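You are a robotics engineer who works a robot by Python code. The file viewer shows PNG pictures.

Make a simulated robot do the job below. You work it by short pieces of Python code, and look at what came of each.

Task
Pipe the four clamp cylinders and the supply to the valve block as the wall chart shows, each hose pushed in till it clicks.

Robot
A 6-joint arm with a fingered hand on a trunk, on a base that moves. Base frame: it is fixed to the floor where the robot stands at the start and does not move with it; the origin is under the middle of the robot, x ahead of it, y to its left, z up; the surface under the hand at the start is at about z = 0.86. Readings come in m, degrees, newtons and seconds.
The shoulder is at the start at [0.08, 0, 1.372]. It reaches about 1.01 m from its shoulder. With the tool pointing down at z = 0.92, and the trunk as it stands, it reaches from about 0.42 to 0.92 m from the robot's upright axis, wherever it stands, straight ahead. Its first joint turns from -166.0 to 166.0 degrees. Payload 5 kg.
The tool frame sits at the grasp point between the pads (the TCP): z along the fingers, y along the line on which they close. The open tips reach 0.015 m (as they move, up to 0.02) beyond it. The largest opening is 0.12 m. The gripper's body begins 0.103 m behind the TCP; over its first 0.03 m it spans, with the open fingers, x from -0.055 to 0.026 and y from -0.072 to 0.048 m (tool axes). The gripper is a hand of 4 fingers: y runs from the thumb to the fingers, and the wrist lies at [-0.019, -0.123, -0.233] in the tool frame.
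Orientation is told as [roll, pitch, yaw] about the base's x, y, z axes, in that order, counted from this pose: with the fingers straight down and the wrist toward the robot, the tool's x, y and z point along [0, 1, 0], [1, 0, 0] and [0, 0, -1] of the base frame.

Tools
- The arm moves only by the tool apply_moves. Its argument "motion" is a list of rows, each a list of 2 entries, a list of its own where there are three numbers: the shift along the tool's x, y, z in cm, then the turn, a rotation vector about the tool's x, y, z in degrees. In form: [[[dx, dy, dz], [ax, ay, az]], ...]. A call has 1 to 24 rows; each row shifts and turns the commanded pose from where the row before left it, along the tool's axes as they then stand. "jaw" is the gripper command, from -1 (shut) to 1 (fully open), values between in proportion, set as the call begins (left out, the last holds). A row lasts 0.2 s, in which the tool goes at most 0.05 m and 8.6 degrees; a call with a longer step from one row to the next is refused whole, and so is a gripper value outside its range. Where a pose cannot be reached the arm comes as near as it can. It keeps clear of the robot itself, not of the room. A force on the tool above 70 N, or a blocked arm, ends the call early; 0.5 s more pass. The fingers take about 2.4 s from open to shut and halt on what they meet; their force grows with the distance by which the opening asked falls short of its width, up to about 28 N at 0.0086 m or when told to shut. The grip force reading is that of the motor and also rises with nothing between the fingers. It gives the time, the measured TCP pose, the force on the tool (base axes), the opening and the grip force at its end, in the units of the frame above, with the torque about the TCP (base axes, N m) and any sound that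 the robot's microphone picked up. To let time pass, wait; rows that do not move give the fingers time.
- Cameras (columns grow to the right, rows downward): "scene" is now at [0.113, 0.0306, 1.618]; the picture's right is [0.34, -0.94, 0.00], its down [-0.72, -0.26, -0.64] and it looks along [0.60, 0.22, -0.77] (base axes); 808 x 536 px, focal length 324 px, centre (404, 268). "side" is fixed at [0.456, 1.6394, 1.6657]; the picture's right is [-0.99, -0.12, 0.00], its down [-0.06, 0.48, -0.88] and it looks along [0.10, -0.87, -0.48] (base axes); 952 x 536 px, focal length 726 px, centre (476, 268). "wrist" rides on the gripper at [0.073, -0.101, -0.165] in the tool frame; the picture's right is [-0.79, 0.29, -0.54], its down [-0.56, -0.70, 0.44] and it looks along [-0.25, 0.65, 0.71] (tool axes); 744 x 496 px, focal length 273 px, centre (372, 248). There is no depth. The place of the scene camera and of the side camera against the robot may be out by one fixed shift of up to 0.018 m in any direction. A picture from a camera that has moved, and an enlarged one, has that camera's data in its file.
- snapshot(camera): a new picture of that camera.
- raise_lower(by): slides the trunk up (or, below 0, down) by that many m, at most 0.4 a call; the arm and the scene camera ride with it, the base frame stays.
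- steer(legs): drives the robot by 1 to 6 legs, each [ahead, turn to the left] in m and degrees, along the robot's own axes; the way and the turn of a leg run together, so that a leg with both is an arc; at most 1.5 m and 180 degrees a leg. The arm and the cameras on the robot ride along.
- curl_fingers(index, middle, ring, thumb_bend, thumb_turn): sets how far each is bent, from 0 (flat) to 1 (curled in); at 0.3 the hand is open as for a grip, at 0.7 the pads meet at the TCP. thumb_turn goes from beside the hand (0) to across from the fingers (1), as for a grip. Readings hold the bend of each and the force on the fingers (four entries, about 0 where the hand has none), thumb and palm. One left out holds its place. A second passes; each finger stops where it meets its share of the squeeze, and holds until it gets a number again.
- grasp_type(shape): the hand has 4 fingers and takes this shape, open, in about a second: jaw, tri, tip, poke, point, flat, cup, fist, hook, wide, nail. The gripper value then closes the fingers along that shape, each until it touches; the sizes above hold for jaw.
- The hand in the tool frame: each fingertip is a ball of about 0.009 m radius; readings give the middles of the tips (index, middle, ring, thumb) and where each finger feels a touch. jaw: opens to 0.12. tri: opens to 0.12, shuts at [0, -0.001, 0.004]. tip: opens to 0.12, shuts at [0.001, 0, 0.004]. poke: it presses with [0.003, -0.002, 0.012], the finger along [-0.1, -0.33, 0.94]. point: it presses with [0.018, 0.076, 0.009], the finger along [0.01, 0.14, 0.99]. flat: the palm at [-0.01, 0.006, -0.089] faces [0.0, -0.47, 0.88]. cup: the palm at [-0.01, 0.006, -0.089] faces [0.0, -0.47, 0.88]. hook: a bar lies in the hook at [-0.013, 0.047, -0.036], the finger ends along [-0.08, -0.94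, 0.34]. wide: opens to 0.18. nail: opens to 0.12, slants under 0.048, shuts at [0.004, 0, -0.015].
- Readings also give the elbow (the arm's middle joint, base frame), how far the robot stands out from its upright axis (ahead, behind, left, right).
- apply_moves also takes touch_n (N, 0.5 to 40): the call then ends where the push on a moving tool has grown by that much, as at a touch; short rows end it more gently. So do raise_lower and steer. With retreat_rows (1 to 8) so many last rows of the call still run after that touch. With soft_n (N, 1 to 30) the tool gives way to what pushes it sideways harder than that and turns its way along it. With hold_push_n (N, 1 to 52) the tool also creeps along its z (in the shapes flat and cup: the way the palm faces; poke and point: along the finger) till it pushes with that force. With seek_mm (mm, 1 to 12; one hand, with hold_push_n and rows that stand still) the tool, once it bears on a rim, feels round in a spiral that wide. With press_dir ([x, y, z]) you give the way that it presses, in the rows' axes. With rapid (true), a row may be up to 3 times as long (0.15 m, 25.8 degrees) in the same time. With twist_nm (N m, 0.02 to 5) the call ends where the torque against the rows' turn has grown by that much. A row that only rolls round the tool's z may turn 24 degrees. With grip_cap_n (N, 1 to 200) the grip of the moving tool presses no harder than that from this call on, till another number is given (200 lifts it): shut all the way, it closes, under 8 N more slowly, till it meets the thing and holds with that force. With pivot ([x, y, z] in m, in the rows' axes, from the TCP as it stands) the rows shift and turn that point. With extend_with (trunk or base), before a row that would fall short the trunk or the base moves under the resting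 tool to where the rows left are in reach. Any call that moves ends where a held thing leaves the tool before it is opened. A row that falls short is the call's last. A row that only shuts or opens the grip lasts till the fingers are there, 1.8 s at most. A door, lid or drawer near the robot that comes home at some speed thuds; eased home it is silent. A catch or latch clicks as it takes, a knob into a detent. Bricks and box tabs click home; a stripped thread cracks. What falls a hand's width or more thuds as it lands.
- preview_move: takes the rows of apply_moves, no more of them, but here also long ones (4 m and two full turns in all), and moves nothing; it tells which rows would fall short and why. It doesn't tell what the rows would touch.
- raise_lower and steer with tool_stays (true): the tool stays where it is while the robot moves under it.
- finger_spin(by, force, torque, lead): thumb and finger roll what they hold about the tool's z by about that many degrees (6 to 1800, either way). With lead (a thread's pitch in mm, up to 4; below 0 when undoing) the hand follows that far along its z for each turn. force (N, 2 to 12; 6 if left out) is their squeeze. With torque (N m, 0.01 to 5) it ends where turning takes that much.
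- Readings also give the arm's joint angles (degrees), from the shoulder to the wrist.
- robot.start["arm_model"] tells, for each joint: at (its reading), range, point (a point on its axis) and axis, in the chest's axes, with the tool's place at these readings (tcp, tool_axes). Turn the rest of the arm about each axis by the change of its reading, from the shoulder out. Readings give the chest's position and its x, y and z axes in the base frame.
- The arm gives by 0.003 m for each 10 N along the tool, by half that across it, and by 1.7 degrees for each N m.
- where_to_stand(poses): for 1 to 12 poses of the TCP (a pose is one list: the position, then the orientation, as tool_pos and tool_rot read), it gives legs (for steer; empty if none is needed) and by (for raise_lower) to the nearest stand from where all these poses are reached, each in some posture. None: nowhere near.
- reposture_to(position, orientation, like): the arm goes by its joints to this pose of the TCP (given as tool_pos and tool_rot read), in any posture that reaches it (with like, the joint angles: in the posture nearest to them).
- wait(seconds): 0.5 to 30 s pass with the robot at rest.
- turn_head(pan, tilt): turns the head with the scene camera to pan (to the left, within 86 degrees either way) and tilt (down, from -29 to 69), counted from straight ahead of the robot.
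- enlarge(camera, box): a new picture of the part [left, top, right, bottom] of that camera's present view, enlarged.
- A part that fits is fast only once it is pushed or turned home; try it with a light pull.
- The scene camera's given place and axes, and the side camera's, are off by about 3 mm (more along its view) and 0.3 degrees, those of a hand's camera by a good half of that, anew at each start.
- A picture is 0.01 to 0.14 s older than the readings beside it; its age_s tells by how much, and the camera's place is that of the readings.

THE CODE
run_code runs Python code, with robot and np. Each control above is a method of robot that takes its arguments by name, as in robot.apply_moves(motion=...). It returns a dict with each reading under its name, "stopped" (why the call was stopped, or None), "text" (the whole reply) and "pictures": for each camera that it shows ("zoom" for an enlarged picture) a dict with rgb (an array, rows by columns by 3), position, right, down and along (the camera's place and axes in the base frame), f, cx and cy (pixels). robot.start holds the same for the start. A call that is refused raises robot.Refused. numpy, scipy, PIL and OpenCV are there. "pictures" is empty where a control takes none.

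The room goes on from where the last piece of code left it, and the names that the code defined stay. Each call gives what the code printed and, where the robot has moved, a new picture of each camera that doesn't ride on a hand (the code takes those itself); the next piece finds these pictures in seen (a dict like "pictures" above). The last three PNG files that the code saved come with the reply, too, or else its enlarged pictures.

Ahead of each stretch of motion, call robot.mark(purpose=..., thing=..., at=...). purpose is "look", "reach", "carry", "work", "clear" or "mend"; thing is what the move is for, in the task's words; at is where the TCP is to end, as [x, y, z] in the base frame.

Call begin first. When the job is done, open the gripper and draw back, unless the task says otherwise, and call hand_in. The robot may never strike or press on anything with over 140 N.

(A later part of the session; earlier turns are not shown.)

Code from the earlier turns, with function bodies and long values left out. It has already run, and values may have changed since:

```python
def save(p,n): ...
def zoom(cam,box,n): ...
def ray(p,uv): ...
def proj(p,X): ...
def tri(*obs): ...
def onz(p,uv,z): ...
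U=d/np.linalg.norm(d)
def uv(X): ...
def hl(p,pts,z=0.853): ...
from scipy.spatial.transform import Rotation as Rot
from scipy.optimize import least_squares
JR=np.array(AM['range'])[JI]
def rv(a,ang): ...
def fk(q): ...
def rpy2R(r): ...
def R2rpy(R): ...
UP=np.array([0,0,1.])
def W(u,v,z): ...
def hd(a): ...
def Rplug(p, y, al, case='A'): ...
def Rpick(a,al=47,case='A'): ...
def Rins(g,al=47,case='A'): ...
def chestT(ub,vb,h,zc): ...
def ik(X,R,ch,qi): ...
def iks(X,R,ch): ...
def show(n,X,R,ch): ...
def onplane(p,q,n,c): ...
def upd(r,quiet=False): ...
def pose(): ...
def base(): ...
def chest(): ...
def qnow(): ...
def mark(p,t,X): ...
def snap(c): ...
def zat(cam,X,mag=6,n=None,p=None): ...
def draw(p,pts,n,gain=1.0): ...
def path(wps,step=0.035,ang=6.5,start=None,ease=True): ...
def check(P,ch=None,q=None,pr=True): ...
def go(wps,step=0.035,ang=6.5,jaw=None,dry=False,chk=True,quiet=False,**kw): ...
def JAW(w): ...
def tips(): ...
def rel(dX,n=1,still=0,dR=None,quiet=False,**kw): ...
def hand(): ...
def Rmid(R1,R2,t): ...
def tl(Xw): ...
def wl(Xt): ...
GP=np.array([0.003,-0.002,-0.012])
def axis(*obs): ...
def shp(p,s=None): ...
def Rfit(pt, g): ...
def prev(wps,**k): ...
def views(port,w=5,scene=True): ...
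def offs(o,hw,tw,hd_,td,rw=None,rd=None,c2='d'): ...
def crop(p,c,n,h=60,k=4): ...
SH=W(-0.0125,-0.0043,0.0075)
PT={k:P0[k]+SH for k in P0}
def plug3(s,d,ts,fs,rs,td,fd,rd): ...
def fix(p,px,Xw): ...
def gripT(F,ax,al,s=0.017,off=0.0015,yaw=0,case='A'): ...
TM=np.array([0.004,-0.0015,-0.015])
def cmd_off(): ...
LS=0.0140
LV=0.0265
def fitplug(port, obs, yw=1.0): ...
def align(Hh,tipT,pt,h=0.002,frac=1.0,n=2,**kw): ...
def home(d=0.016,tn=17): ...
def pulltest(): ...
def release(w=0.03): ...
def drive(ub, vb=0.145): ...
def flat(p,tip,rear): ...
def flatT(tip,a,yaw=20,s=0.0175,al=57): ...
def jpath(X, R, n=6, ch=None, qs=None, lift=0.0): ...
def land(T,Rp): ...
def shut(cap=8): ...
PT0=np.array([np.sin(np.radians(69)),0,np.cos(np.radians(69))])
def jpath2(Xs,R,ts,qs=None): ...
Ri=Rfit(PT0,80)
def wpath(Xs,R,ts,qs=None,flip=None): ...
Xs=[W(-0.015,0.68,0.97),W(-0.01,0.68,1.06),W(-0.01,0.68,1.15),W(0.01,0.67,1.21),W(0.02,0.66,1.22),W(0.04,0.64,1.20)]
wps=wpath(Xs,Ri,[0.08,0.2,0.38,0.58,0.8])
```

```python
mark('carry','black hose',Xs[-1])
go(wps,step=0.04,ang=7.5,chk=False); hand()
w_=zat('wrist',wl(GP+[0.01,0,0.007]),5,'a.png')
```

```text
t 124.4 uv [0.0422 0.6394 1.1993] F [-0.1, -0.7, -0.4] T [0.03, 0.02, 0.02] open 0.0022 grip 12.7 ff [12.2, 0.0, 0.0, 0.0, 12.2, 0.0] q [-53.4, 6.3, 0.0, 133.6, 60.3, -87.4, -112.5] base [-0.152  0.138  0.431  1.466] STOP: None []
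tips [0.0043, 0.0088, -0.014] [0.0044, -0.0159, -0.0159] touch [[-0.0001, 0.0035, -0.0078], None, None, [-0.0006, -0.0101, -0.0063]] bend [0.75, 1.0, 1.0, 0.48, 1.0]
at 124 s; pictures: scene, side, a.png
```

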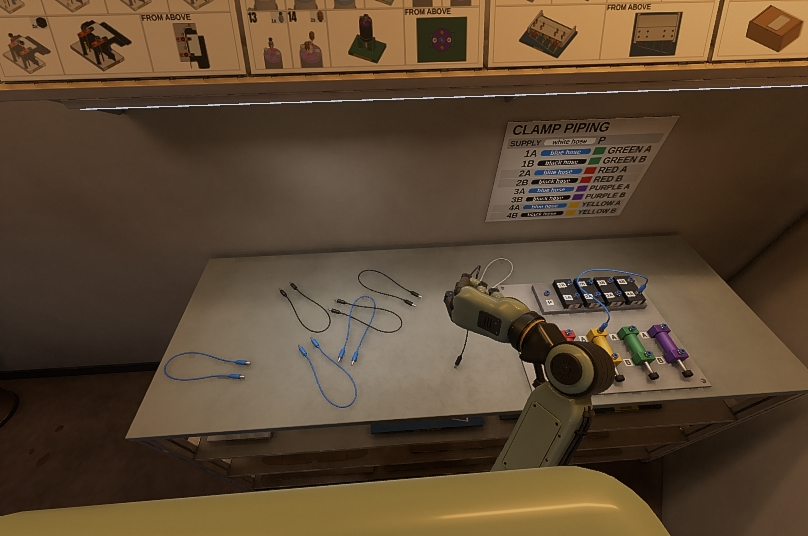

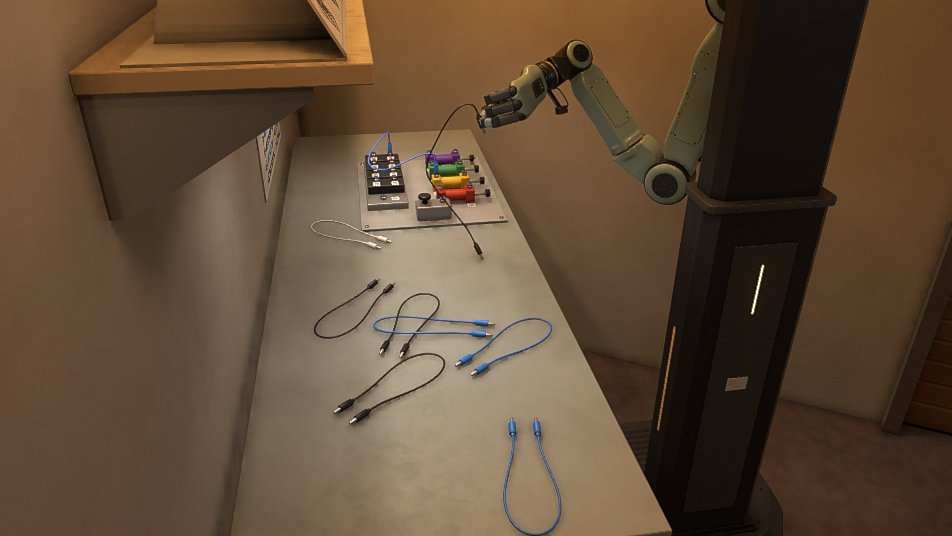

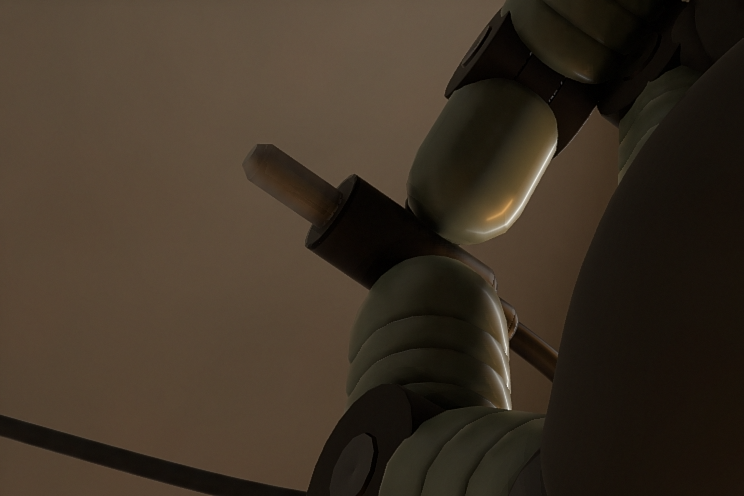

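```python
d_=zat('side',wl(GP)-SH,6); d_=crop(d_,wl(GP)-SH,'b.png',70,3)
```

```text
at 124 s; pictures: b.png
```

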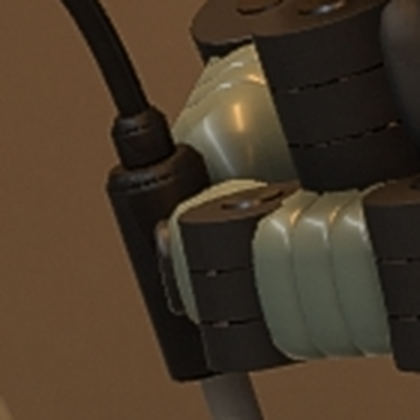

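```python
_,tipT,pt=fitplug(None,[(w_,0,None,{0:(249,157),LS:(331,212),LS+LV+0.005:(508,327)}),(d_,1,None,{LS:(210,368),LS+LV+0.005:(138,122)})])
print(axis((w_,(249,157),(508,327)),(d_,(210,368),(138,122)))@pose()[1])
for ub in (0.2,0.28):
  for g in (80,60):
    Ri=Rfit(pt,g); T=PT['YB']-UP*0.014-Ri@tipT; show('YB',T,Ri,chestT(ub,0.143,0,1.466)); print('   cam',uv(T+Ri@[0.073,-0.101,-0.165]))
```

```text
tipT [ 0.035  -0.0001 -0.0047] alpha 86.5 skew 2.7 sd [0.2 0.4 0.6 0.9 0.7] chi 2.7 grip from front 0.0174 off 0.0086
[0.9951 0.0594 0.0795]
YB wrist [0.54 0.36 0.98] dist 0.596 [([-40, -4, 87, -93, 77, -6], [0.29, 0.15, 1.06])]
   cam [0.5359 0.4266 0.8803]
YB wrist [0.45 0.35 0.98] dist 0.559 [([-50, -14, 96, -89, 47, -6], [0.24, 0.1, 1.06])]
   cam [0.4709 0.4125 0.8803]
YB wrist [0.54 0.36 0.98] dist 0.566 [([-50, -12, 95, -92, 66, -6], [0.33, 0.11, 1.06])]
   cam [0.5359 0.4266 0.8803]
YB wrist [0.45 0.35 0.98] dist 0.539 [([-65, -20, 101, -84, 32, -10], [0.32, 0.05, 1.07]), ([-65, -20, 101, 97, -32, 170], [0.32, 0.05, 1.07])]
   cam [0.4709 0.4125 0.8803]
at 124 s; pictures: none, as the robot has not moved
```

```python
def Rtilt(pt,g,back):
    R=Rfit(pt,g); return R@rv(np.array([0,1.,0]),np.radians(-back))
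for ub in (0.1,0.2,0.28):
  for zc in (1.35,1.27):
    for g,bk in ((80,0),(80,4),(65,4)):
        Ri=Rtilt(pt,g,bk); T=PT['YB']-UP*0.02-Ri@tipT; q,e,el=ik(T,Ri,chestT(ub,0.143,0,zc),np.array([-50,0,110,65,-65,-150]))
        print(ub,zc,g,bk,q.round(),round(e,3),uv(el).round(2),'zdown %.2f'%Ri[2,2])
```

```text
0.1 1.35 80 0 [ -31.    6.   94.   85.  -87. -170.] 0.0 [0.25 0.19 0.95] zdown -0.06
0.1 1.35 80 4 [ -31.    6.   94.   87.  -86. -172.] 0.028 [0.25 0.18 0.95] zdown 0.01
0.1 1.35 65 4 [ -35.   -3.  102.   85.  -68. -172.] 0.003 [0.19 0.15 0.94] zdown 0.01
0.1 1.27 80 0 [ -31.    8.  105.   84.  -88. -156.] 0.0 [0.26 0.19 0.87] zdown -0.06
0.1 1.27 80 4 [ -31.    7.  104.   88.  -87. -162.] 0.0 [0.26 0.19 0.87] zdown 0.01
0.1 1.27 65 4 [ -34.   -1.  114.   80.  -70. -158.] 0.0 [0.2  0.16 0.86] zdown 0.01
0.2 1.35 80 0 [ -40.   -5.  107.   83.  -78. -167.] 0.0 [0.28 0.14 0.94] zdown -0.06
0.2 1.35 80 4 [ -39.   -6.  105.   86.  -78. -172.] 0.01 [0.28 0.14 0.94] zdown 0.01
0.2 1.35 65 4 [ -46.  -14.  112.   83.  -57. -172.] 0.0 [0.24 0.1  0.95] zdown 0.01
0.2 1.27 80 0 [ -40.   -3.  118.   80.  -80. -153.] 0.0 [0.29 0.15 0.86] zdown -0.06
0.2 1.27 80 4 [ -39.   -4.  116.   84.  -79. -159.] 0.0 [0.29 0.15 0.86] zdown 0.01
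0.2 1.27 65 4 [ -46.  -12.  124.   74.  -59. -156.] 0.0 [0.25 0.11 0.86] zdown 0.01
0.28 1.35 80 0 [ -50.  -13.  114.   81.  -68. -166.] 0.0 [0.32 0.1  0.94] zdown -0.06
0.28 1.35 80 4 [ -50.  -14.  113.   85.  -68. -172.] 0.009 [0.32 0.1  0.95] zdown 0.01
0.28 1.35 65 4 [ -60.  -21.  117.   81.  -42. -171.] 0.0 [0.31 0.05 0.96] zdown 0.01
0.28 1.27 80 0 [ -50.  -11.  126.   75.  -71. -152.] 0.0 [0.34 0.11 0.86] zdown -0.06
0.28 1.27 80 4 [ -50.  -12.  124.   80.  -69. -158.] 0.0 [0.33 0.11 0.86] zdown 0.01
0.28 1.27 65 4 [ -60.  -19.  130.   67.  -46. -152.] 0.0 [0.31 0.06 0.87] zdown 0.01
at 124 s; pictures: none, as the robot has not moved
```

```python
Ri=Rfit(pt,80); T=PT['YB']+UP*0.02-Ri@tipT; print(uv(T))
mark('carry','black hose',T)
go([(W(0.15,0.615,1.19),Ri)],step=0.03)
upd(robot.raise_lower(by=-0.18),True)
drive(base()[0]+uv(T)[0]-uv(pose()[0])[0]-0.01); hand()
w_=zat('wrist',wl(GP+[0.01,0,0.007]),5,'a.png')
```

```text
[0.4631 0.6112 0.9725]
rows 6 maxerr 0.0000 maxstep [4. 1. 3. 5. 1. 8.] qmin [ -53.    5.  120.   60.  -87. -144.] qmax [ -36.    6.  134.   81.  -85. -112.] end [ -36.    5.  120.   81.  -85. -144.] elbow min z 1.06 end elbow [-0.01  0.19  1.06]
t 126.1 uv [0.1483 0.6179 1.1907] F [0.0, -0.4, 0.1] T [-0.02, 0.01, 0.0] open 0.0011 grip 12.4 ff [11.2, 0.1, 0.0, 0.0, 11.3, 0.0] q [-36.7, 5.2, 0.0, 120.4, 80.6, -84.5, -143.5] base [-0.152  0.138  0.431  1.466] STOP: None []
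t 131.7 uv [0.4502 0.6236 1.0095] F [-0.6, -0.9, -0.3] T [0.04, -0.04, -0.03] open 0.0011 grip 12.8 ff [11.3, 0.0, 0.0, 0.1, 11.4, 0.0] q [-36.7, 5.0, 0.0, 120.3, 80.4, -84.7, -144.0] base [0.156 0.147 0.831 1.289] STOP: None []
tips [0.0059, 0.0084, -0.0143] [0.003, -0.0158, -0.015] touch [[0.0017, 0.0031, -0.0059], None, None, [-0.0015, -0.0089, -0.0061]] bend [0.75, 1.0, 1.0, 0.48, 1.0]
at 132 s; pictures: scene, side, a.png
```

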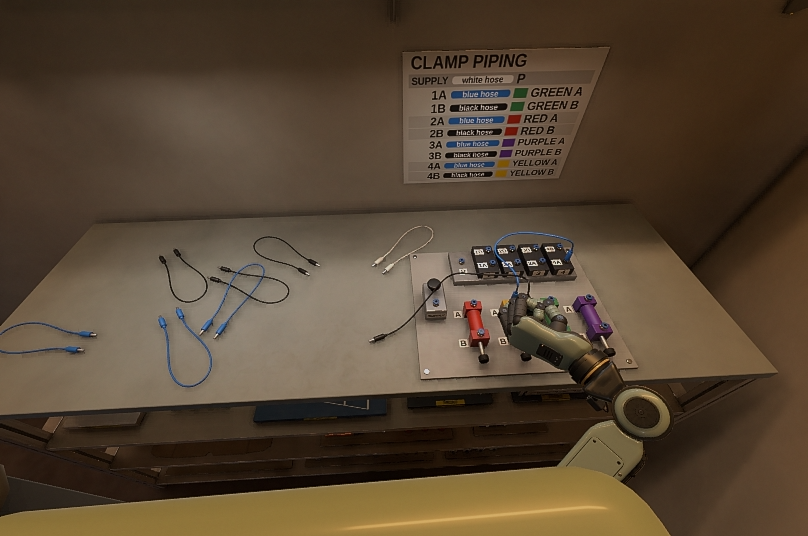

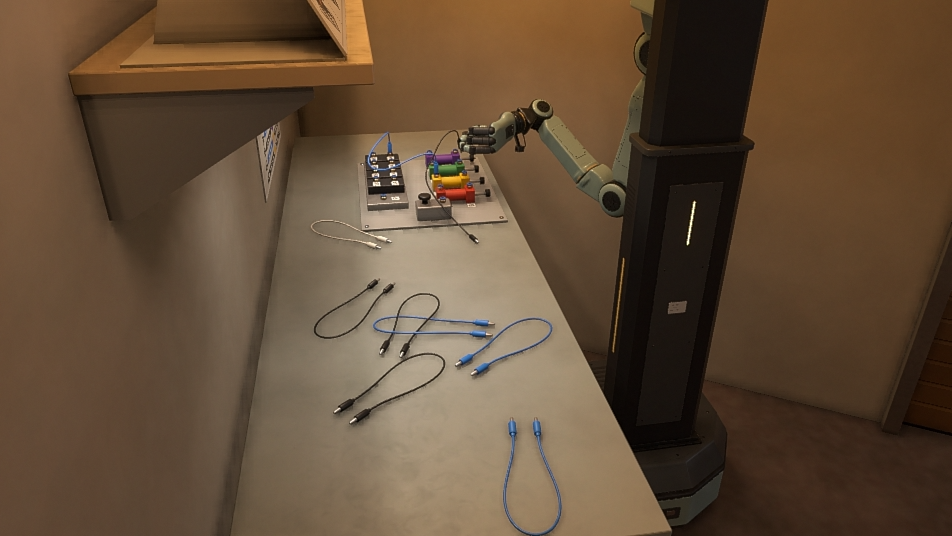

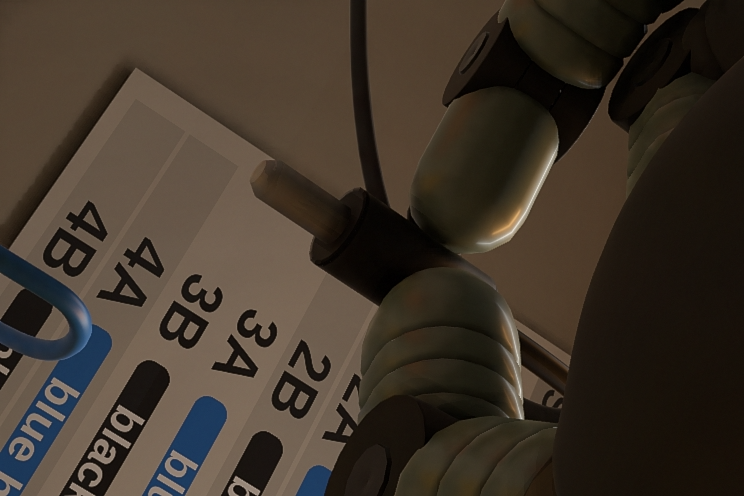

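```python
d_=zat('side',wl(GP)-SH,6); d_=crop(d_,wl(GP+[0.005,0,0])-SH,'b.png',70,3)
```

```text
at 132 s; pictures: b.png
```

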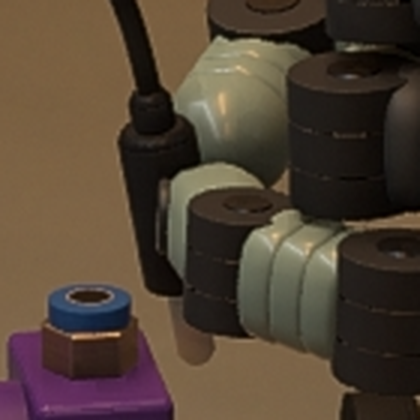

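```python
_,tipT,pt=fitplug(None,[(w_,0,None,{0:(258,174),LS:(337,227)}),(d_,1,None,{0:(198,363),LS:(182,287),LS+LV+0.005:(149,100)})])
Ri=Rtilt(pt,80,-3); T=PT['YB']+W(-0.0005,-0.0005,0.006)-Ri@tipT; print(Ri[2,2])
mark('carry','black hose',T)
go([(T+UP*0.015,Ri),(T,Ri)],step=0.015)
def look(port,scene=False):
    o=views(port,6,scene); o['d']=crop(o['d'],PT[port]-SH+UP*0.02,'b.png',66,3)
    if scene: o['s']=crop(o['s'],PT[port]-SH+UP*0.02,'c.png',66,3)
    return o
o=look('YB')
```

```text
tipT [ 0.0335 -0.004  -0.0082] alpha 95.9 skew -3.1 sd [0.2 0.3 0.4 0.8 1. ] chi 3.7 grip from front 0.0142 off 0.0095
0.05098311784913134
rows 6 maxerr 0.0000 maxstep [1. 1. 3. 3. 1. 4.] qmin [ -37.    0.  109.   80.  -84. -160.] qmax [ -34.    5.  120.   91.  -81. -144.] end [ -34.    0.  109.   91.  -81. -160.] elbow min z 0.88 end elbow [0.27 0.17 0.88]
t 133.3 uv [0.461  0.612  0.9588] F [-0.9, -1.0, -0.1] T [0.0, 0.0, 0.02] open 0.0013 grip 12.3 ff [11.5, 0.0, 0.0, 0.1, 11.6, 0.1] q [-33.8, -0.1, 0.0, 109.9, 91.1, -81.0, -159.9] base [0.156 0.147 0.831 1.289] STOP: None []
at 133 s; pictures: scene, side, a.png, b.png
```

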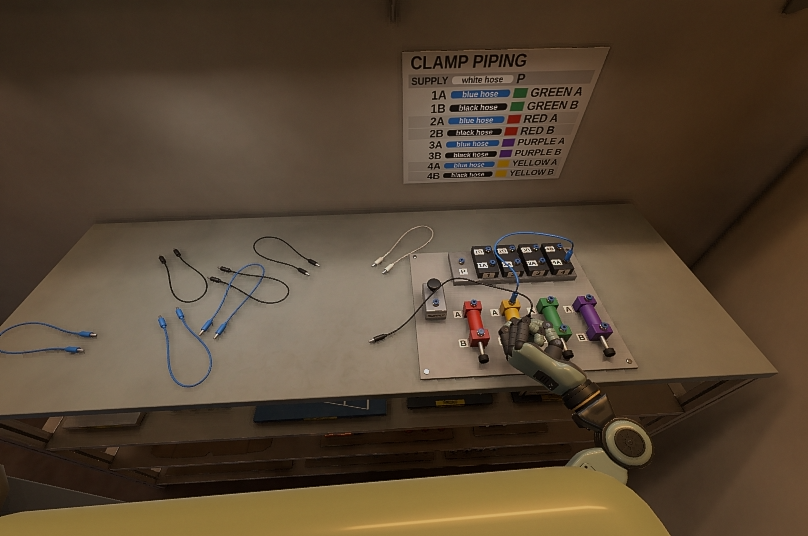

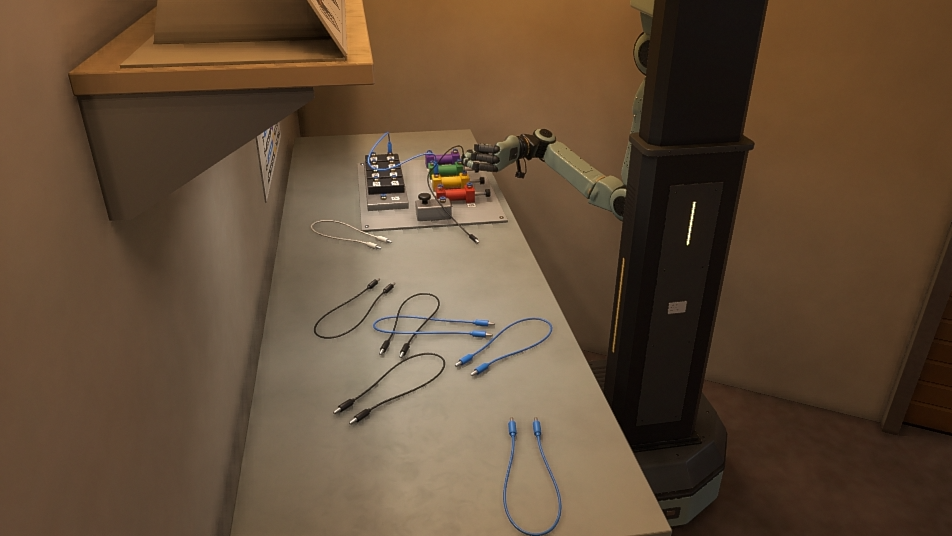

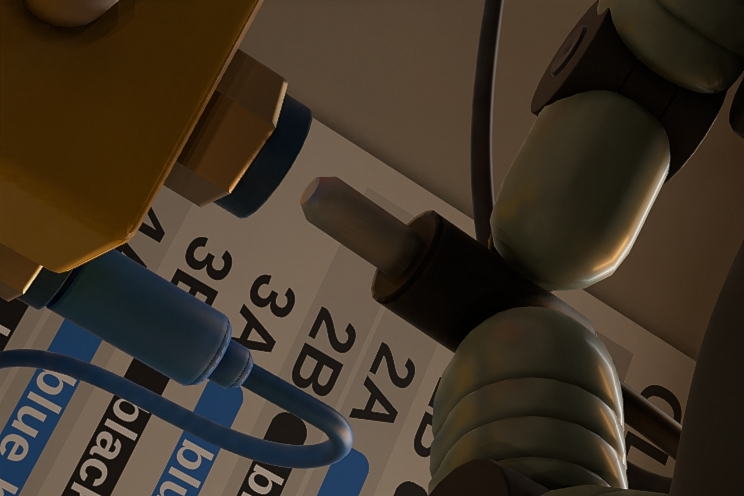

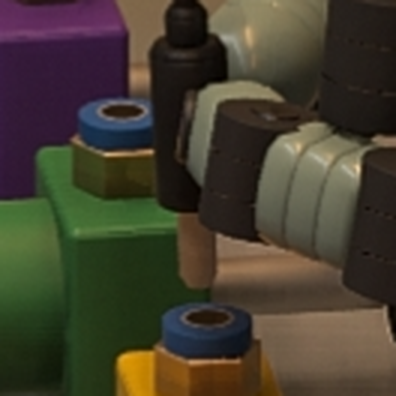

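```python
Hh,tipT,pt=fitplug('YB',[(o['w'],0,(277,167),{0:(310,193),LS:(406,258)}),(o['d'],1,(208,317),{0:(198,288),LS:(190,204),LS+LV+0.005:(184,8)})])
def feed(Hh,tipT,pt,depth=0.009,tn=8):
    X,R=pose(); D=Hh-X-R@tipT; a=R@pt
    rel(D*[1,1,0]+UP*min(D[2]+0.003,0),1,quiet=True); rem=max(D[2],-0.003)
    X,R=pose(); rows=[UP*(rem-0.003)/3]*3+[(a*[1,1,0]*0.027-UP*(depth-0.003+0.002))/4]*4
    r=upd(robot.apply_moves(motion=[[(R.T@d*100).round(4).tolist(),[0,0,0]] for d in rows],touch_n=tn)); hand(); return r
mark('work','black hose',pose()[0]-UP*0.02)
feed(Hh,tipT,pt)
o=look('YB')
```

```text
tipT [ 0.0346 -0.0036 -0.0086] alpha 95.0 skew -1.1 sd [0.2 0.3 0.4 0.8 1. ] chi 1.5 grip from front 0.0155 off 0.0087
hole [0.4616 0.6033 0.9184] map diff [-0.0019 -0.0009  0.0005] hole-tip [ 0.0002 -0.0018 -0.0053] axis [-0.0389 -0.0308 -0.9988]
t 135.6 uv [0.4612 0.6094 0.9442] F [-0.2, 0.2, 6.1] T [0.01, 0.04, 0.02] open 0.0009 grip 28.1 ff [24.4, 0.0, 0.0, 0.0, 23.8, 0.1] q [-33.5, -0.8, 0.0, 108.1, 91.6, -81.3, -162.4] base [0.156 0.147 0.831 1.289] STOP: None []
tips [0.0056, 0.0091, -0.0139] [0.0015, -0.0163, -0.015] touch [[0.0004, 0.0026, -0.0071], None, None, [-0.0025, -0.009, -0.0048]] bend [0.75, 1.0, 1.0, 0.48, 1.0]
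at 136 s; pictures: scene, side, a.png, b.png
```

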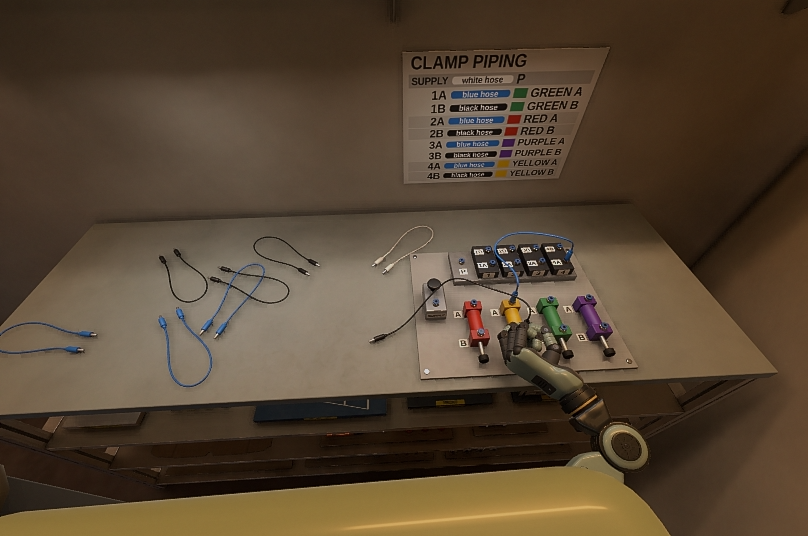

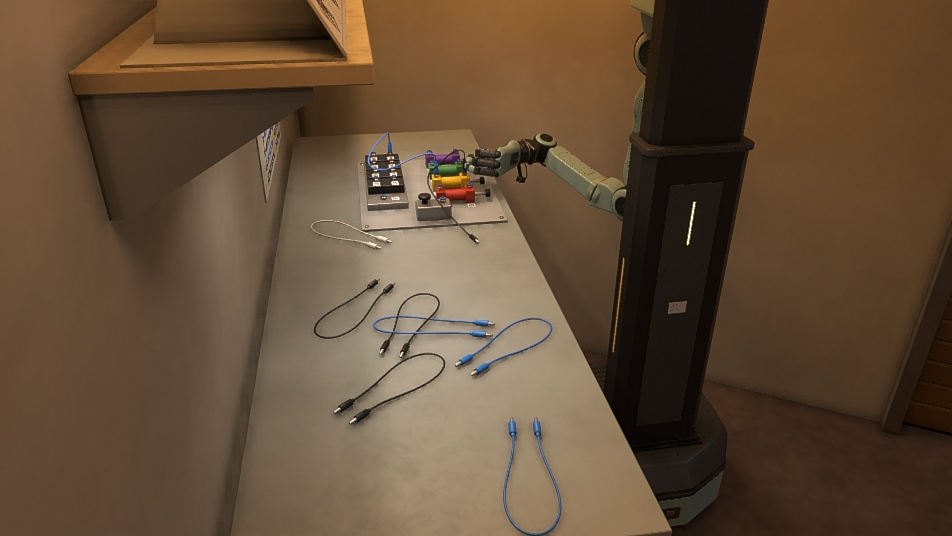

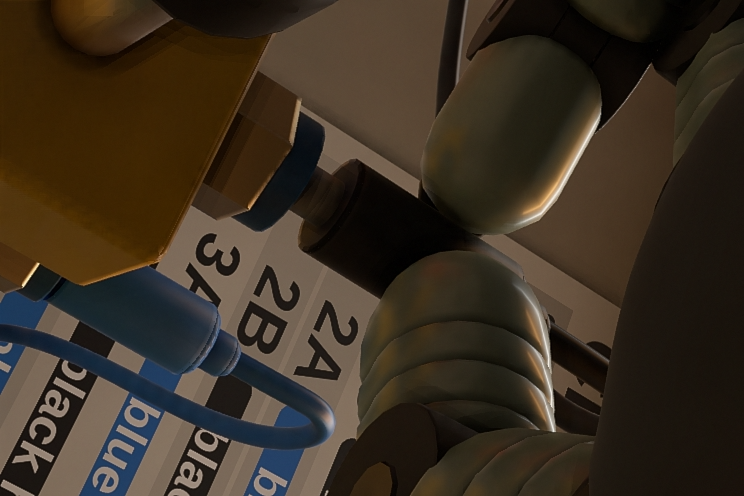

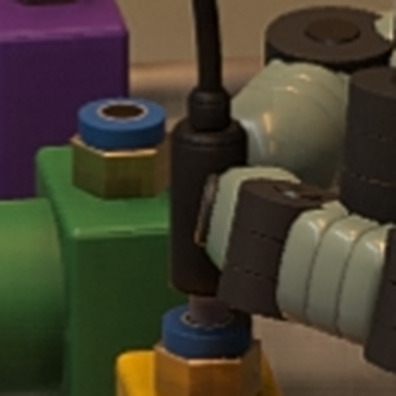

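```python
def seat():
    r=rel(-UP*0.0145,7,touch_n=16); snap_=bool(r.get('heard'))
    for i in range(2):
        if snap_ or r['ft_force'][2]>22: break
        r=rel(-UP*0.004,3,touch_n=8); snap_=bool(r.get('heard'))
    hand()
    if not snap_: print('NO SNAP'); return False
    r=pulltest(); ok=r['ft_force'][2]<-2.5
    if not ok and r['ft_force'][2]>-2.5:
        r=rel(UP*0.003,2,still=1); ok=r['ft_force'][2]<-2.5
    print('holds',ok); return ok
ok=seat(); o=look('YB')
if ok:
    X,R=pose(); g=hd(80); mark('clear','black hose',X-g*0.05+UP*0.06)
    release(0.028); X,R=pose()
    go([(X-g*0.025+UP*0.012,R),(X-g*0.04+UP*0.07,R)],step=0.02)
    s_=zat('scene',W(0.18,0.66,0.87),6,'b.png'); d_=zat('side',W(0.2,0.68,0.88),6,'c.png')
```

```text
t 137.5 uv [0.4591 0.6079 0.932 ] F [-1.2, 2.2, 10.1] T [-0.03, 0.06, 0.01] open 0.0004 grip 28.5 ff [26.8, 0.0, 0.1, 0.0, 25.2, 0.0] q [-33.6, -1.1, 0.0, 106.3, 92.0, -81.3, -164.6] base [0.156 0.147 0.831 1.288] STOP: None ['heard: snap']
tips [0.0056, 0.0091, -0.0139] [0.0015, -0.0163, -0.015] touch [[0.0004, 0.0022, -0.0059], None, None, [-0.0034, -0.0087, -0.0046]] bend [0.75, 1.0, 1.0, 0.48, 1.0]
t 138.8 uv [0.4613 0.6086 0.9356] F [-1.1, 1.4, -7.0] T [0.01, -0.04, -0.02] open 0.0008 grip 28.4 ff [25.4, 0.1, 0.0, 0.0, 24.5, 0.0] q [-33.4, -1.1, 0.0, 107.0, 91.8, -81.4, -163.7] base [0.156 0.147 0.831 1.289] STOP: None []
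holds True
opened 0.0289 [-0.5, 0.9, -0.3] 140.2
rows 7 maxerr 0.0000 maxstep [1. 1. 3. 0. 1. 3.] qmin [ -33.   -3.  106.   92.  -86. -164.] qmax [ -29.   -1.  120.   93.  -82. -152.] end [ -29.   -2.  120.   92.  -86. -152.] elbow min z 0.88 end elbow [0.26 0.16 0.88]
t 142.1 uv [0.4544 0.5686 1.0013] F [-0.1, 0.2, 0.2] T [0.0, 0.02, -0.03] open 0.0286 grip 0.1 ff [0.0, 0.0, 0.0, 0.0, 0.0, 0.0] q [-28.6, -1.9, 0.0, 119.5, 92.4, -85.9, -151.8] base [0.156 0.147 0.831 1.289] STOP: None []
at 142 s; pictures: scene, side, a.png, b.png, c.png
```

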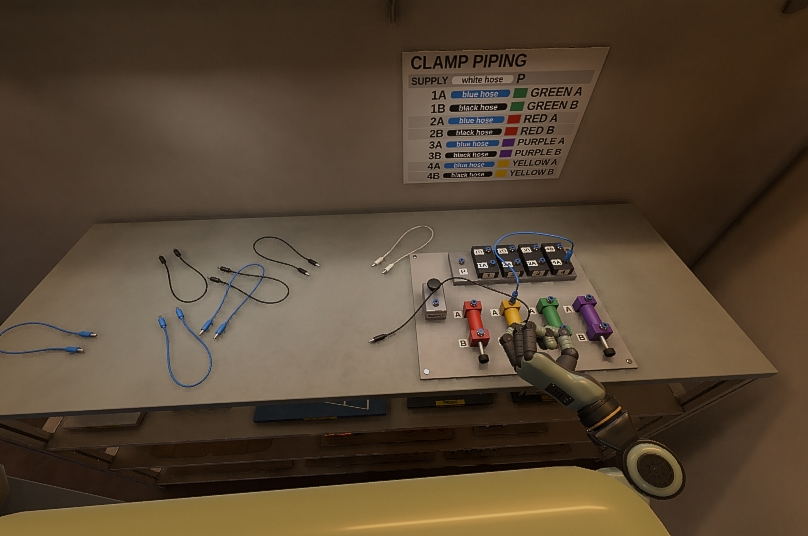

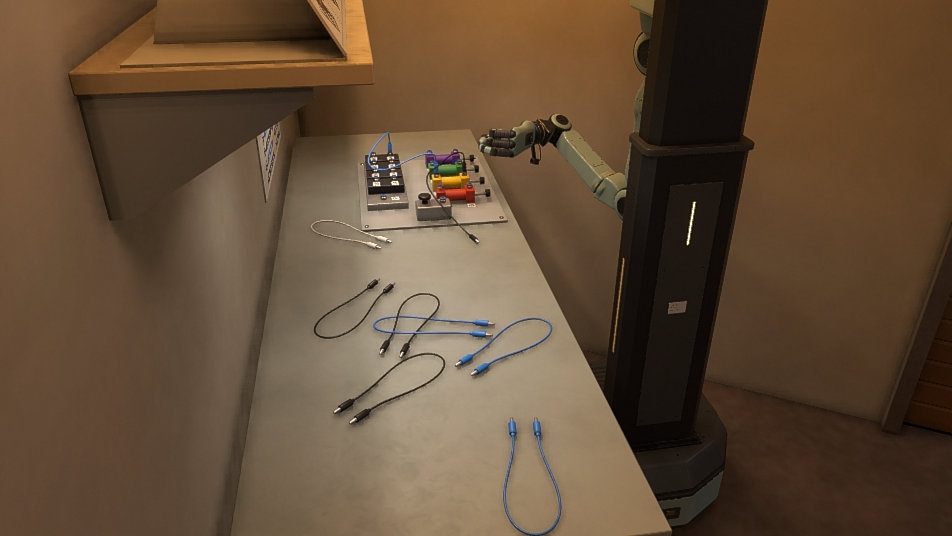

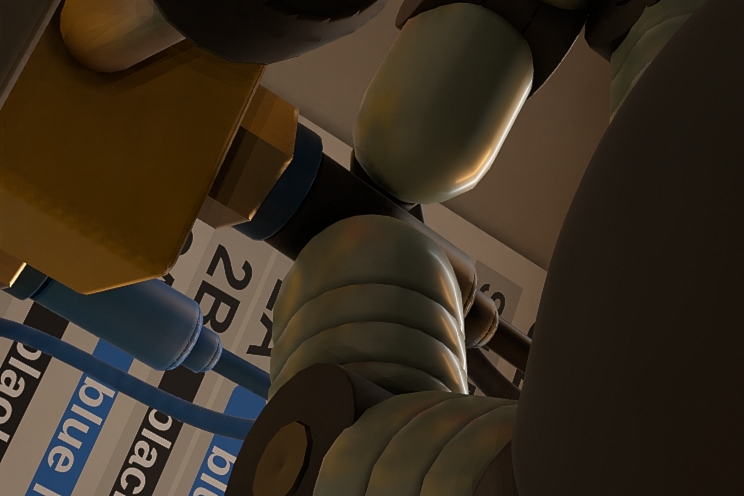

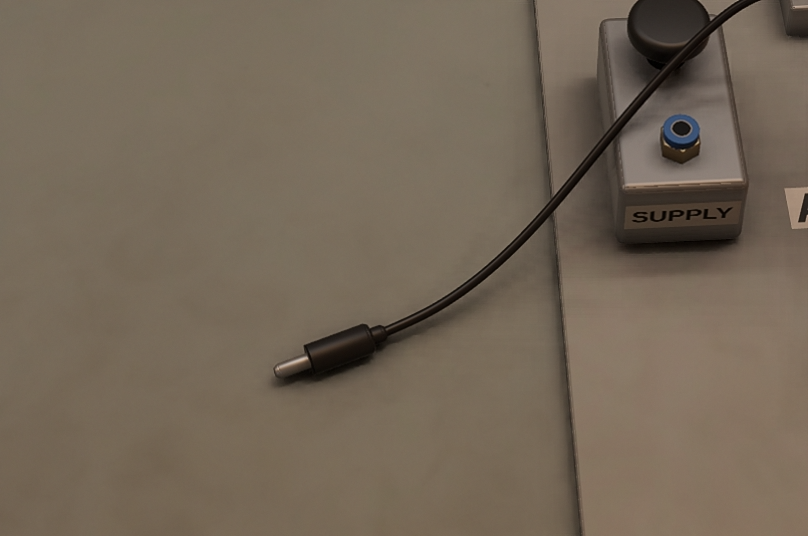

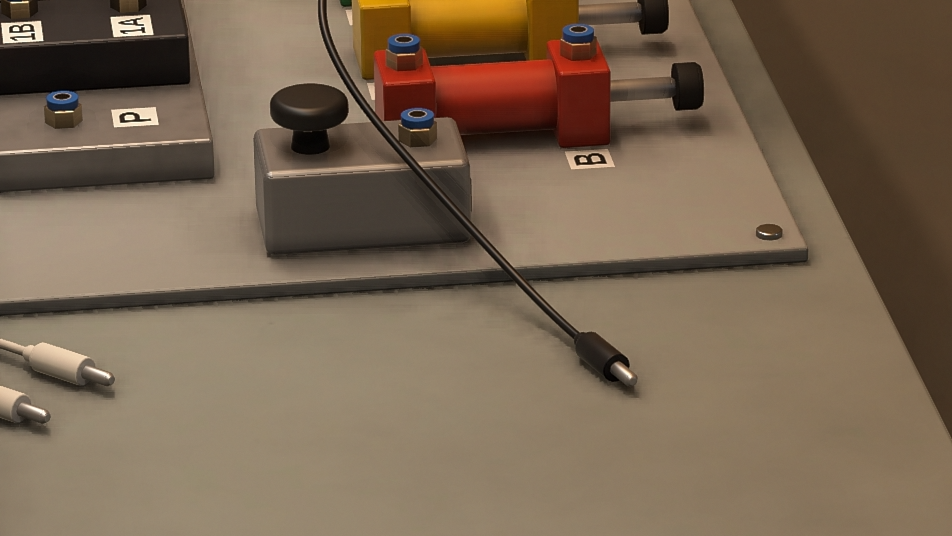

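```python
sf=fix(s_,(681,128),PT['S']); df=fix(d_,(418,114),PT['S'])
T_,F_,B_,ax=plug3(sf,df,(274,373),(309,360),(370,339),(635,383),(617,367),(587,343))
tp,a=flat(sf,(274,373),(370,339))
T,Rp=flatT(tp,a,yaw=0,s=0.0145)
Xs=[W(0.38,0.57,1.03),W(0.28,0.60,1.03),W(0.19,0.63,0.98),T+UP*0.06]
wps=wpath(Xs,Rp,[0.25,0.55,0.85])+[(T+UP*0.03,Rp)]
def run(wps,purpose,thing,step=0.04,ang=7.5,**kw):
    rows,P=path(wps,step,ang); e,Q=check(P)
    if e>0.004: raise RuntimeError('not reachable')
    rr=path(wps,step=0.09,ang=16,ease=False,start=None) if False else None
    k=int(np.ceil((len(P)-1)/24)); idx=list(range(0,len(P)-1,k))+[len(P)-1]; idx=sorted(set(idx))[:25]
    big=[[(P[i][1].T@(P[j][0]-P[i][0])*100).round(3).tolist(),Rot.from_matrix(P[i][1].T@P[j][1]).as_rotvec(degrees=True).round(3).tolist()] for i,j in zip(idx[:-1],idx[1:])]
    t=robot.preview_move(motion=big)['text']
    if not t.startswith('every row'): raise RuntimeError(t[:500])
    mark(purpose,thing,wps[-1][0]); return go(wps,step=step,ang=ang,chk=False,**kw)
run(wps,'reach','black hose',jaw=JAW(0.027))
w_=zat('wrist',tp-hd(a)*0.015,4,'a.png')
```

```text
tip [0.1155 0.6201 0.8646] [0.2, 0.2] front [0.1293 0.625  0.8654] [0.5, 0.5] rear [0.1533 0.6335 0.8652] [0.8, 0.8] dir 199.1 slant 0.3
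tip [0.1157 0.6189 0.8665] len 0.0396 dir 199.2
to [ -78.   14.  117.   44. -102.    3.]
rows 21 maxerr 0.0000 maxstep [ 4.  2.  5.  4.  2. 12.] qmin [ -78.   -2.  115.   43. -102. -152.] qmax [-29.  15. 138.  92. -86.   2.] end [-78.  12. 115.  43. -99.  -0.] elbow min z 0.88 end elbow [0.26 0.27 0.9 ]
t 146.8 uv [0.1359 0.6307 0.8885] F [0.6, -0.4, -0.4] T [-0.01, -0.02, 0.03] open 0.0279 grip 0.1 ff [0.1, 0.0, 0.0, 0.0, 0.0, 0.0] q [-78.6, 12.5, 0.0, 114.4, 43.2, -99.0, -0.2] base [0.156 0.147 0.831 1.289] STOP: None []
at 147 s; pictures: scene, side, a.png
```

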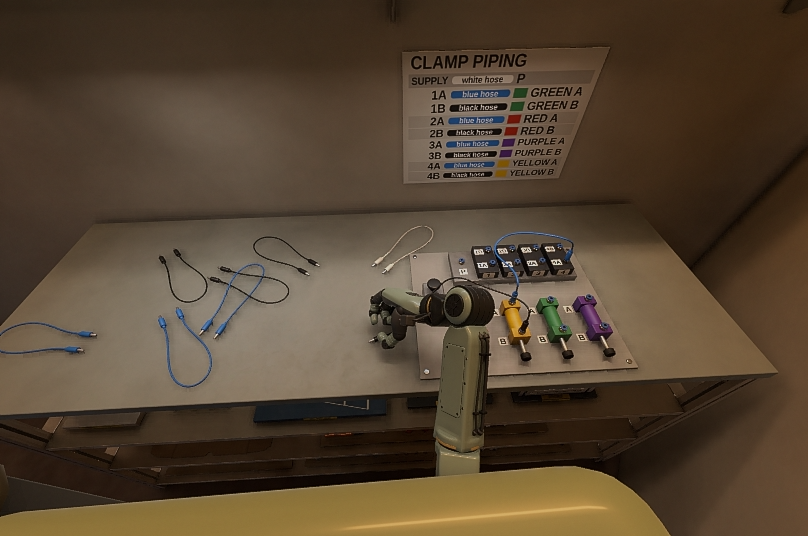

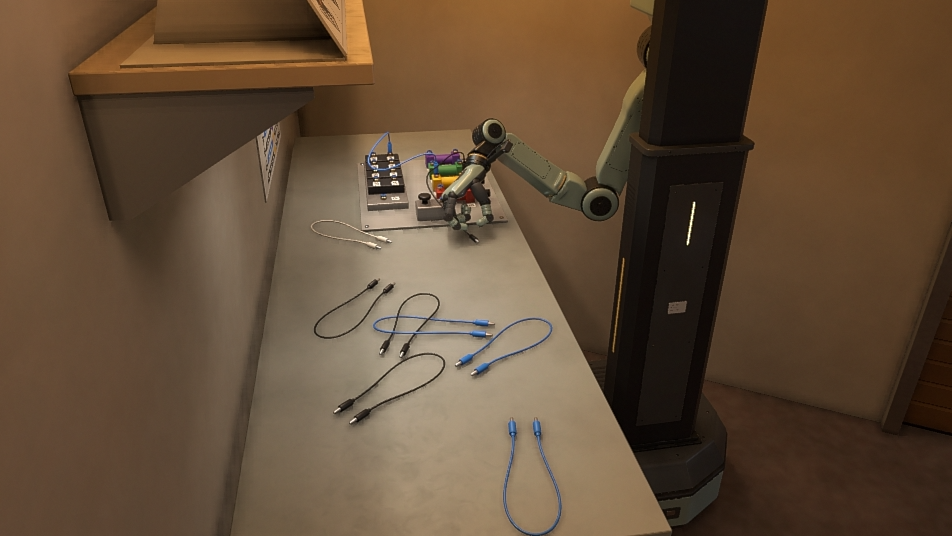

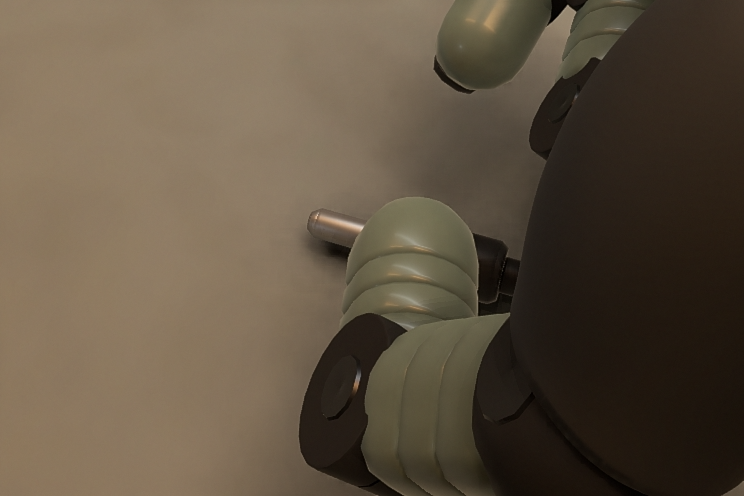

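```python
tp2,a2=flat(w_,(309,221),(500,272))
T,Rp=flatT(tp2,a,yaw=0,s=0.0145); mark('reach','black hose',T)
land(T,Rp)
w_=zat('wrist',wl(GP),4,'a.png'); print(proj(w_,wl(TM)))
```

```text
tip [0.1163 0.6209 0.8665] len 0.0395 dir 200.5
t 149.5 uv [0.1399 0.6293 0.8565] F [0.3, 0.6, 2.4] T [-0.08, -0.06, 0.02] open 0.0278 grip 0.1 ff [0.0, 0.0, 2.0, 0.0, 1.0, 0.1] q [-78.3, 10.2, 0.0, 111.6, 42.8, -95.2, -4.2] base [0.156 0.147 0.831 1.289] STOP: None []
tips [0.0034, 0.0226, -0.0148] [0.0034, -0.0242, -0.0165] touch [None, None, [-0.0438, 0.03, -0.0332], [-0.0033, -0.0267, -0.0071]] bend [0.71, 0.93, 0.95, 0.48, 1.0]
[array([0.1373, 0.6523, 0.8709]), array([0.1536, 0.6084, 0.8721])]
[378.3671 237.6992]
at 150 s; pictures: scene, side, a.png
```

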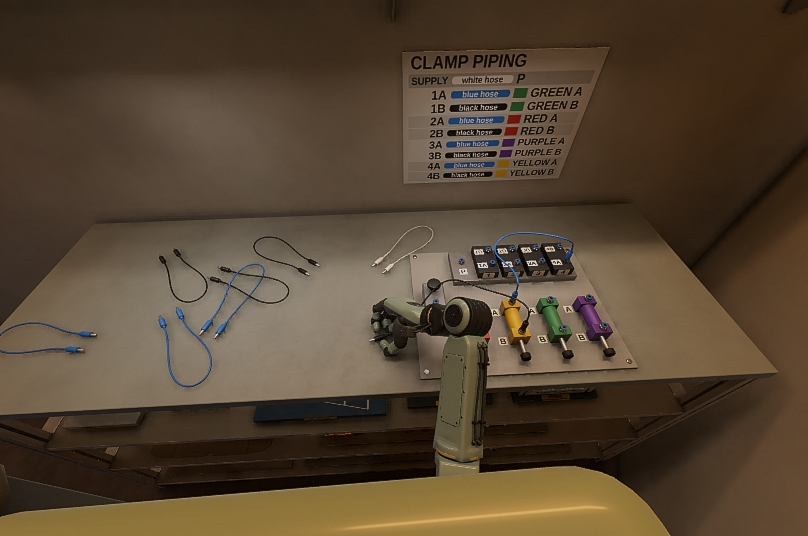

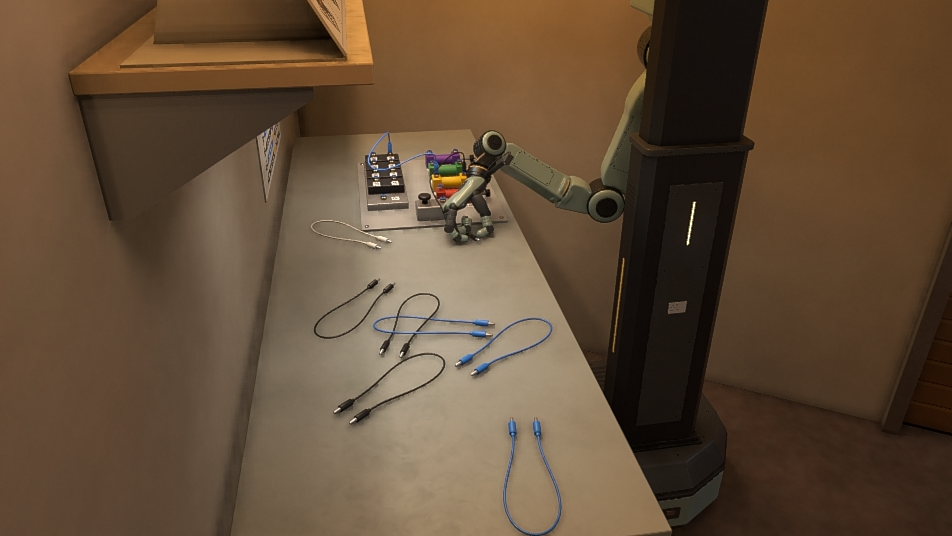

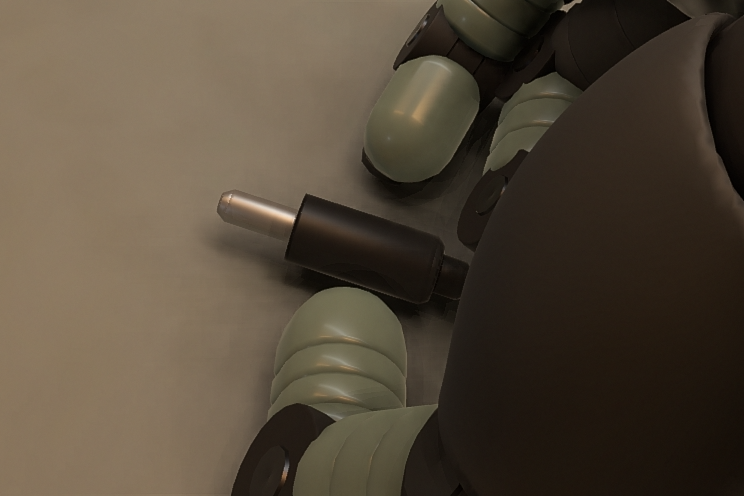

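```python
shut(8)
w_=zat('wrist',wl(GP),4,'a.png')
X,R=pose(); PT0=np.array([np.sin(np.radians(66)),0,np.cos(np.radians(66))]); TIP0=np.array([0.028,-0.002,0.001])
Ri=Rfit(PT0,-16); T=PT['4B']+UP*0.09-Ri@TIP0
wps=[(X+UP*0.06+U*0.005,R),(W(0.22,0.70,1.07),Rmid(R,Ri,0.4)),(W(0.40,0.79,1.15),Rmid(R,Ri,0.85)),(W(0.57,0.83,1.10),Ri),(T,Ri)]
run(wps,'carry','black hose',step=0.03); hand()
o=views('4B',3.5,False); zat('scene',PT['4B']-SH-U*0.05,4,'c.png')
```

```text
t 151.4 uv [0.1399 0.6289 0.8564] F [-1.2, -0.4, 1.9] T [-0.03, 0.0, 0.01] open 0.0049 grip 7.9 ff [6.8, 0.0, 0.2, 0.1, 9.2, 0.0] q [-78.3, 10.2, 0.0, 111.6, 42.8, -95.3, -4.1] base [0.156 0.147 0.831 1.288] STOP: None []
tips [0.0048, 0.0104, -0.0133] [0.0035, -0.0164, -0.0154] touch [[0.0041, 0.0031, -0.0127], None, None, [0.0014, -0.0099, -0.0127]] bend [0.75, 0.98, 0.99, 0.48, 1.0]
[array([0.1395, 0.6398, 0.8702]), array([0.1504, 0.6152, 0.8712])]
rows 27 maxerr 0.2020 maxstep [ 2.  5.  5. 10.  6.  5.] qmin [ -94.   10.   62.  -54. -115.  -37.] qmax [-73.  52. 123.  44. -65.   7.] end [-73.  51.  62. -54. -65. -23.] elbow min z 0.89 end elbow [0.33 0.47 1.06]
Traceback (most recent call last):
  File "code74", line 7, in <module>
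    run(wps,'carry','black hose',step=0.03); hand()
    ~~~^^^^^^^^^^^^^^^^^^^^^^^^^^^^^^^^^^^^
  File "code72", line 10, in run
    if e>0.004: raise RuntimeError('not reachable')
                ^^^^^^^^^^^^^^^^^^^^^^^^^^^^^^^^^^^
RuntimeError: not reachable
at 151 s; pictures: scene, side, a.png
```

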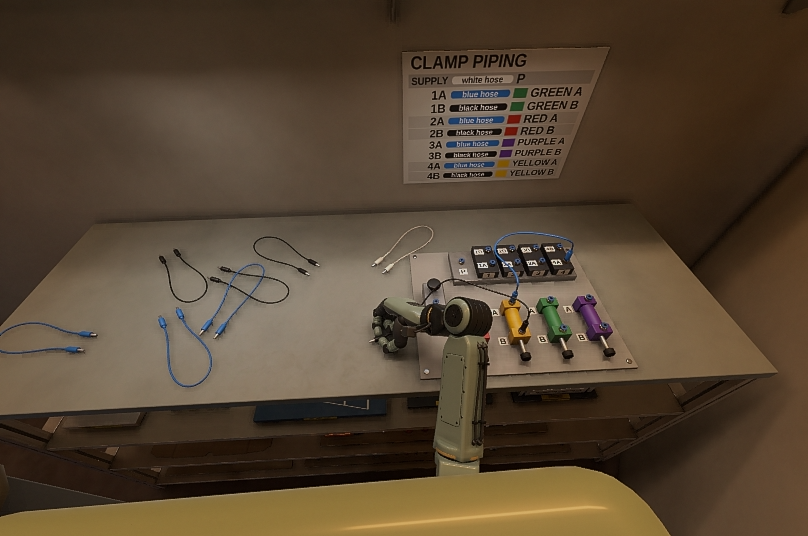

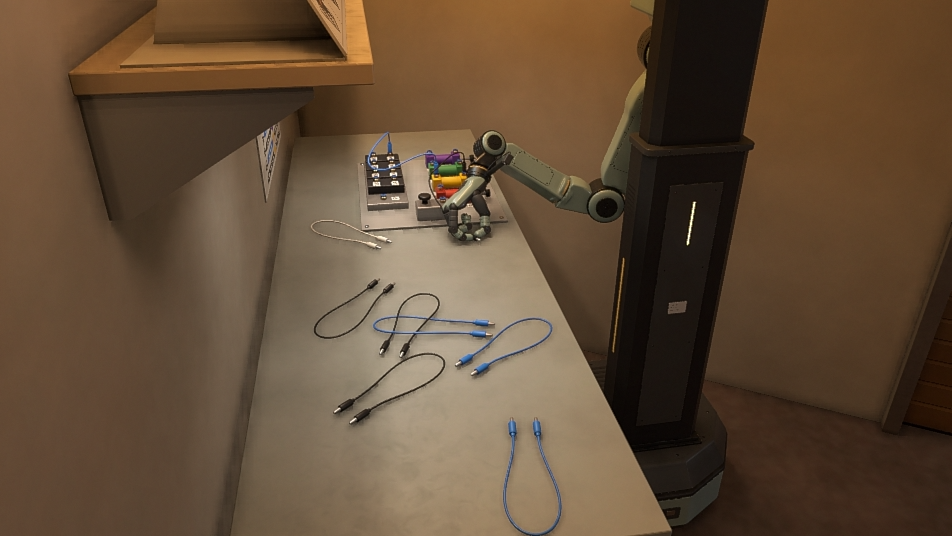

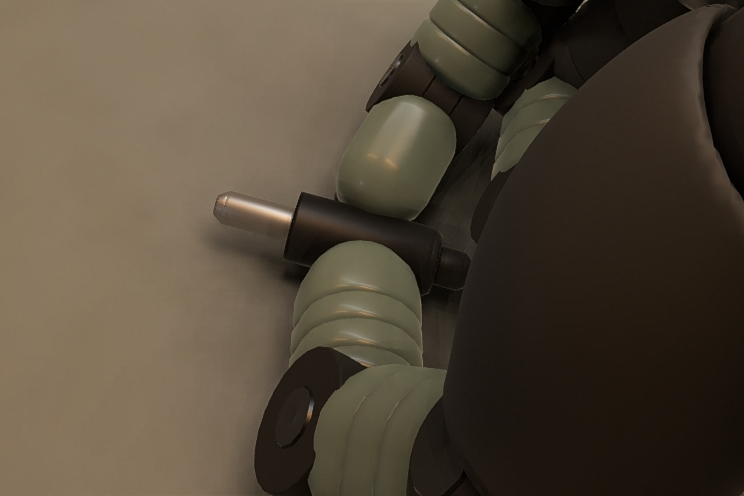

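```python
Xs=[X+UP*0.06+U*0.005,W(0.21,0.70,1.06),W(0.39,0.79,1.14),W(0.57,0.83,1.10),T]
wps=wpath(Xs,Ri,[0.06,0.35,0.7,0.93])
for X_,R_ in wps: print(uv(X_),'plug',uv(R_@PT0).round(2),'cam',uv(X_+R_@[0.073,-0.101,-0.165]).round(2))
run(wps,'carry','black hose',step=0.03); hand()
o=views('4B',3.5,False); zat('scene',PT['4B']-SH-U*0.05,4,'c.png')
```

```text
to [-73.  51.  62. -54. -65. -23.]
[0.1449 0.6289 0.9164] plug [-0.95 -0.3  -0.03] cam [0.18 0.5  1.08]
[0.21 0.7  1.06] plug [-0.9   0.08 -0.44] cam [0.16 0.52 1.14]
[0.39 0.79 1.14] plug [-0.5   0.51 -0.7 ] cam [0.23 0.66 1.15]
[0.57 0.83 1.1 ] plug [-0.07  0.32 -0.94] cam [0.37 0.76 1.09]
[0.6508 0.8528 1.043 ] plug [-0.  0. -1.] cam [0.45 0.81 1.04]
rows 27 maxerr 0.0000 maxstep [1. 3. 8. 6. 4. 2.] qmin [-88.   8.  62. -54. -95. -24.] qmax [-73.  51. 139.  43. -65.  -4.] end [-73.  51.  62. -54. -65. -23.] elbow min z 0.89 end elbow [0.33 0.47 1.06]
t 157.9 uv [0.6512 0.8545 1.0433] F [0.2, 0.5, -0.2] T [0.0, 0.0, 0.03] open 0.0026 grip 3.7 ff [7.0, 0.1, 0.0, 0.1, 7.0, 0.0] q [-73.1, 51.2, 0.0, 60.8, -54.7, -64.2, -22.1] base [0.156 0.147 0.831 1.288] STOP: None []
tips [0.0051, 0.0091, -0.014] [0.003, -0.015, -0.0165] touch [[0.0015, 0.0037, -0.0086], None, None, [0.0029, -0.0084, -0.0098]] bend [0.75, 1.0, 1.0, 0.48, 1.0]
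at 158 s; pictures: scene, side, a.png, b.png, c.png
```

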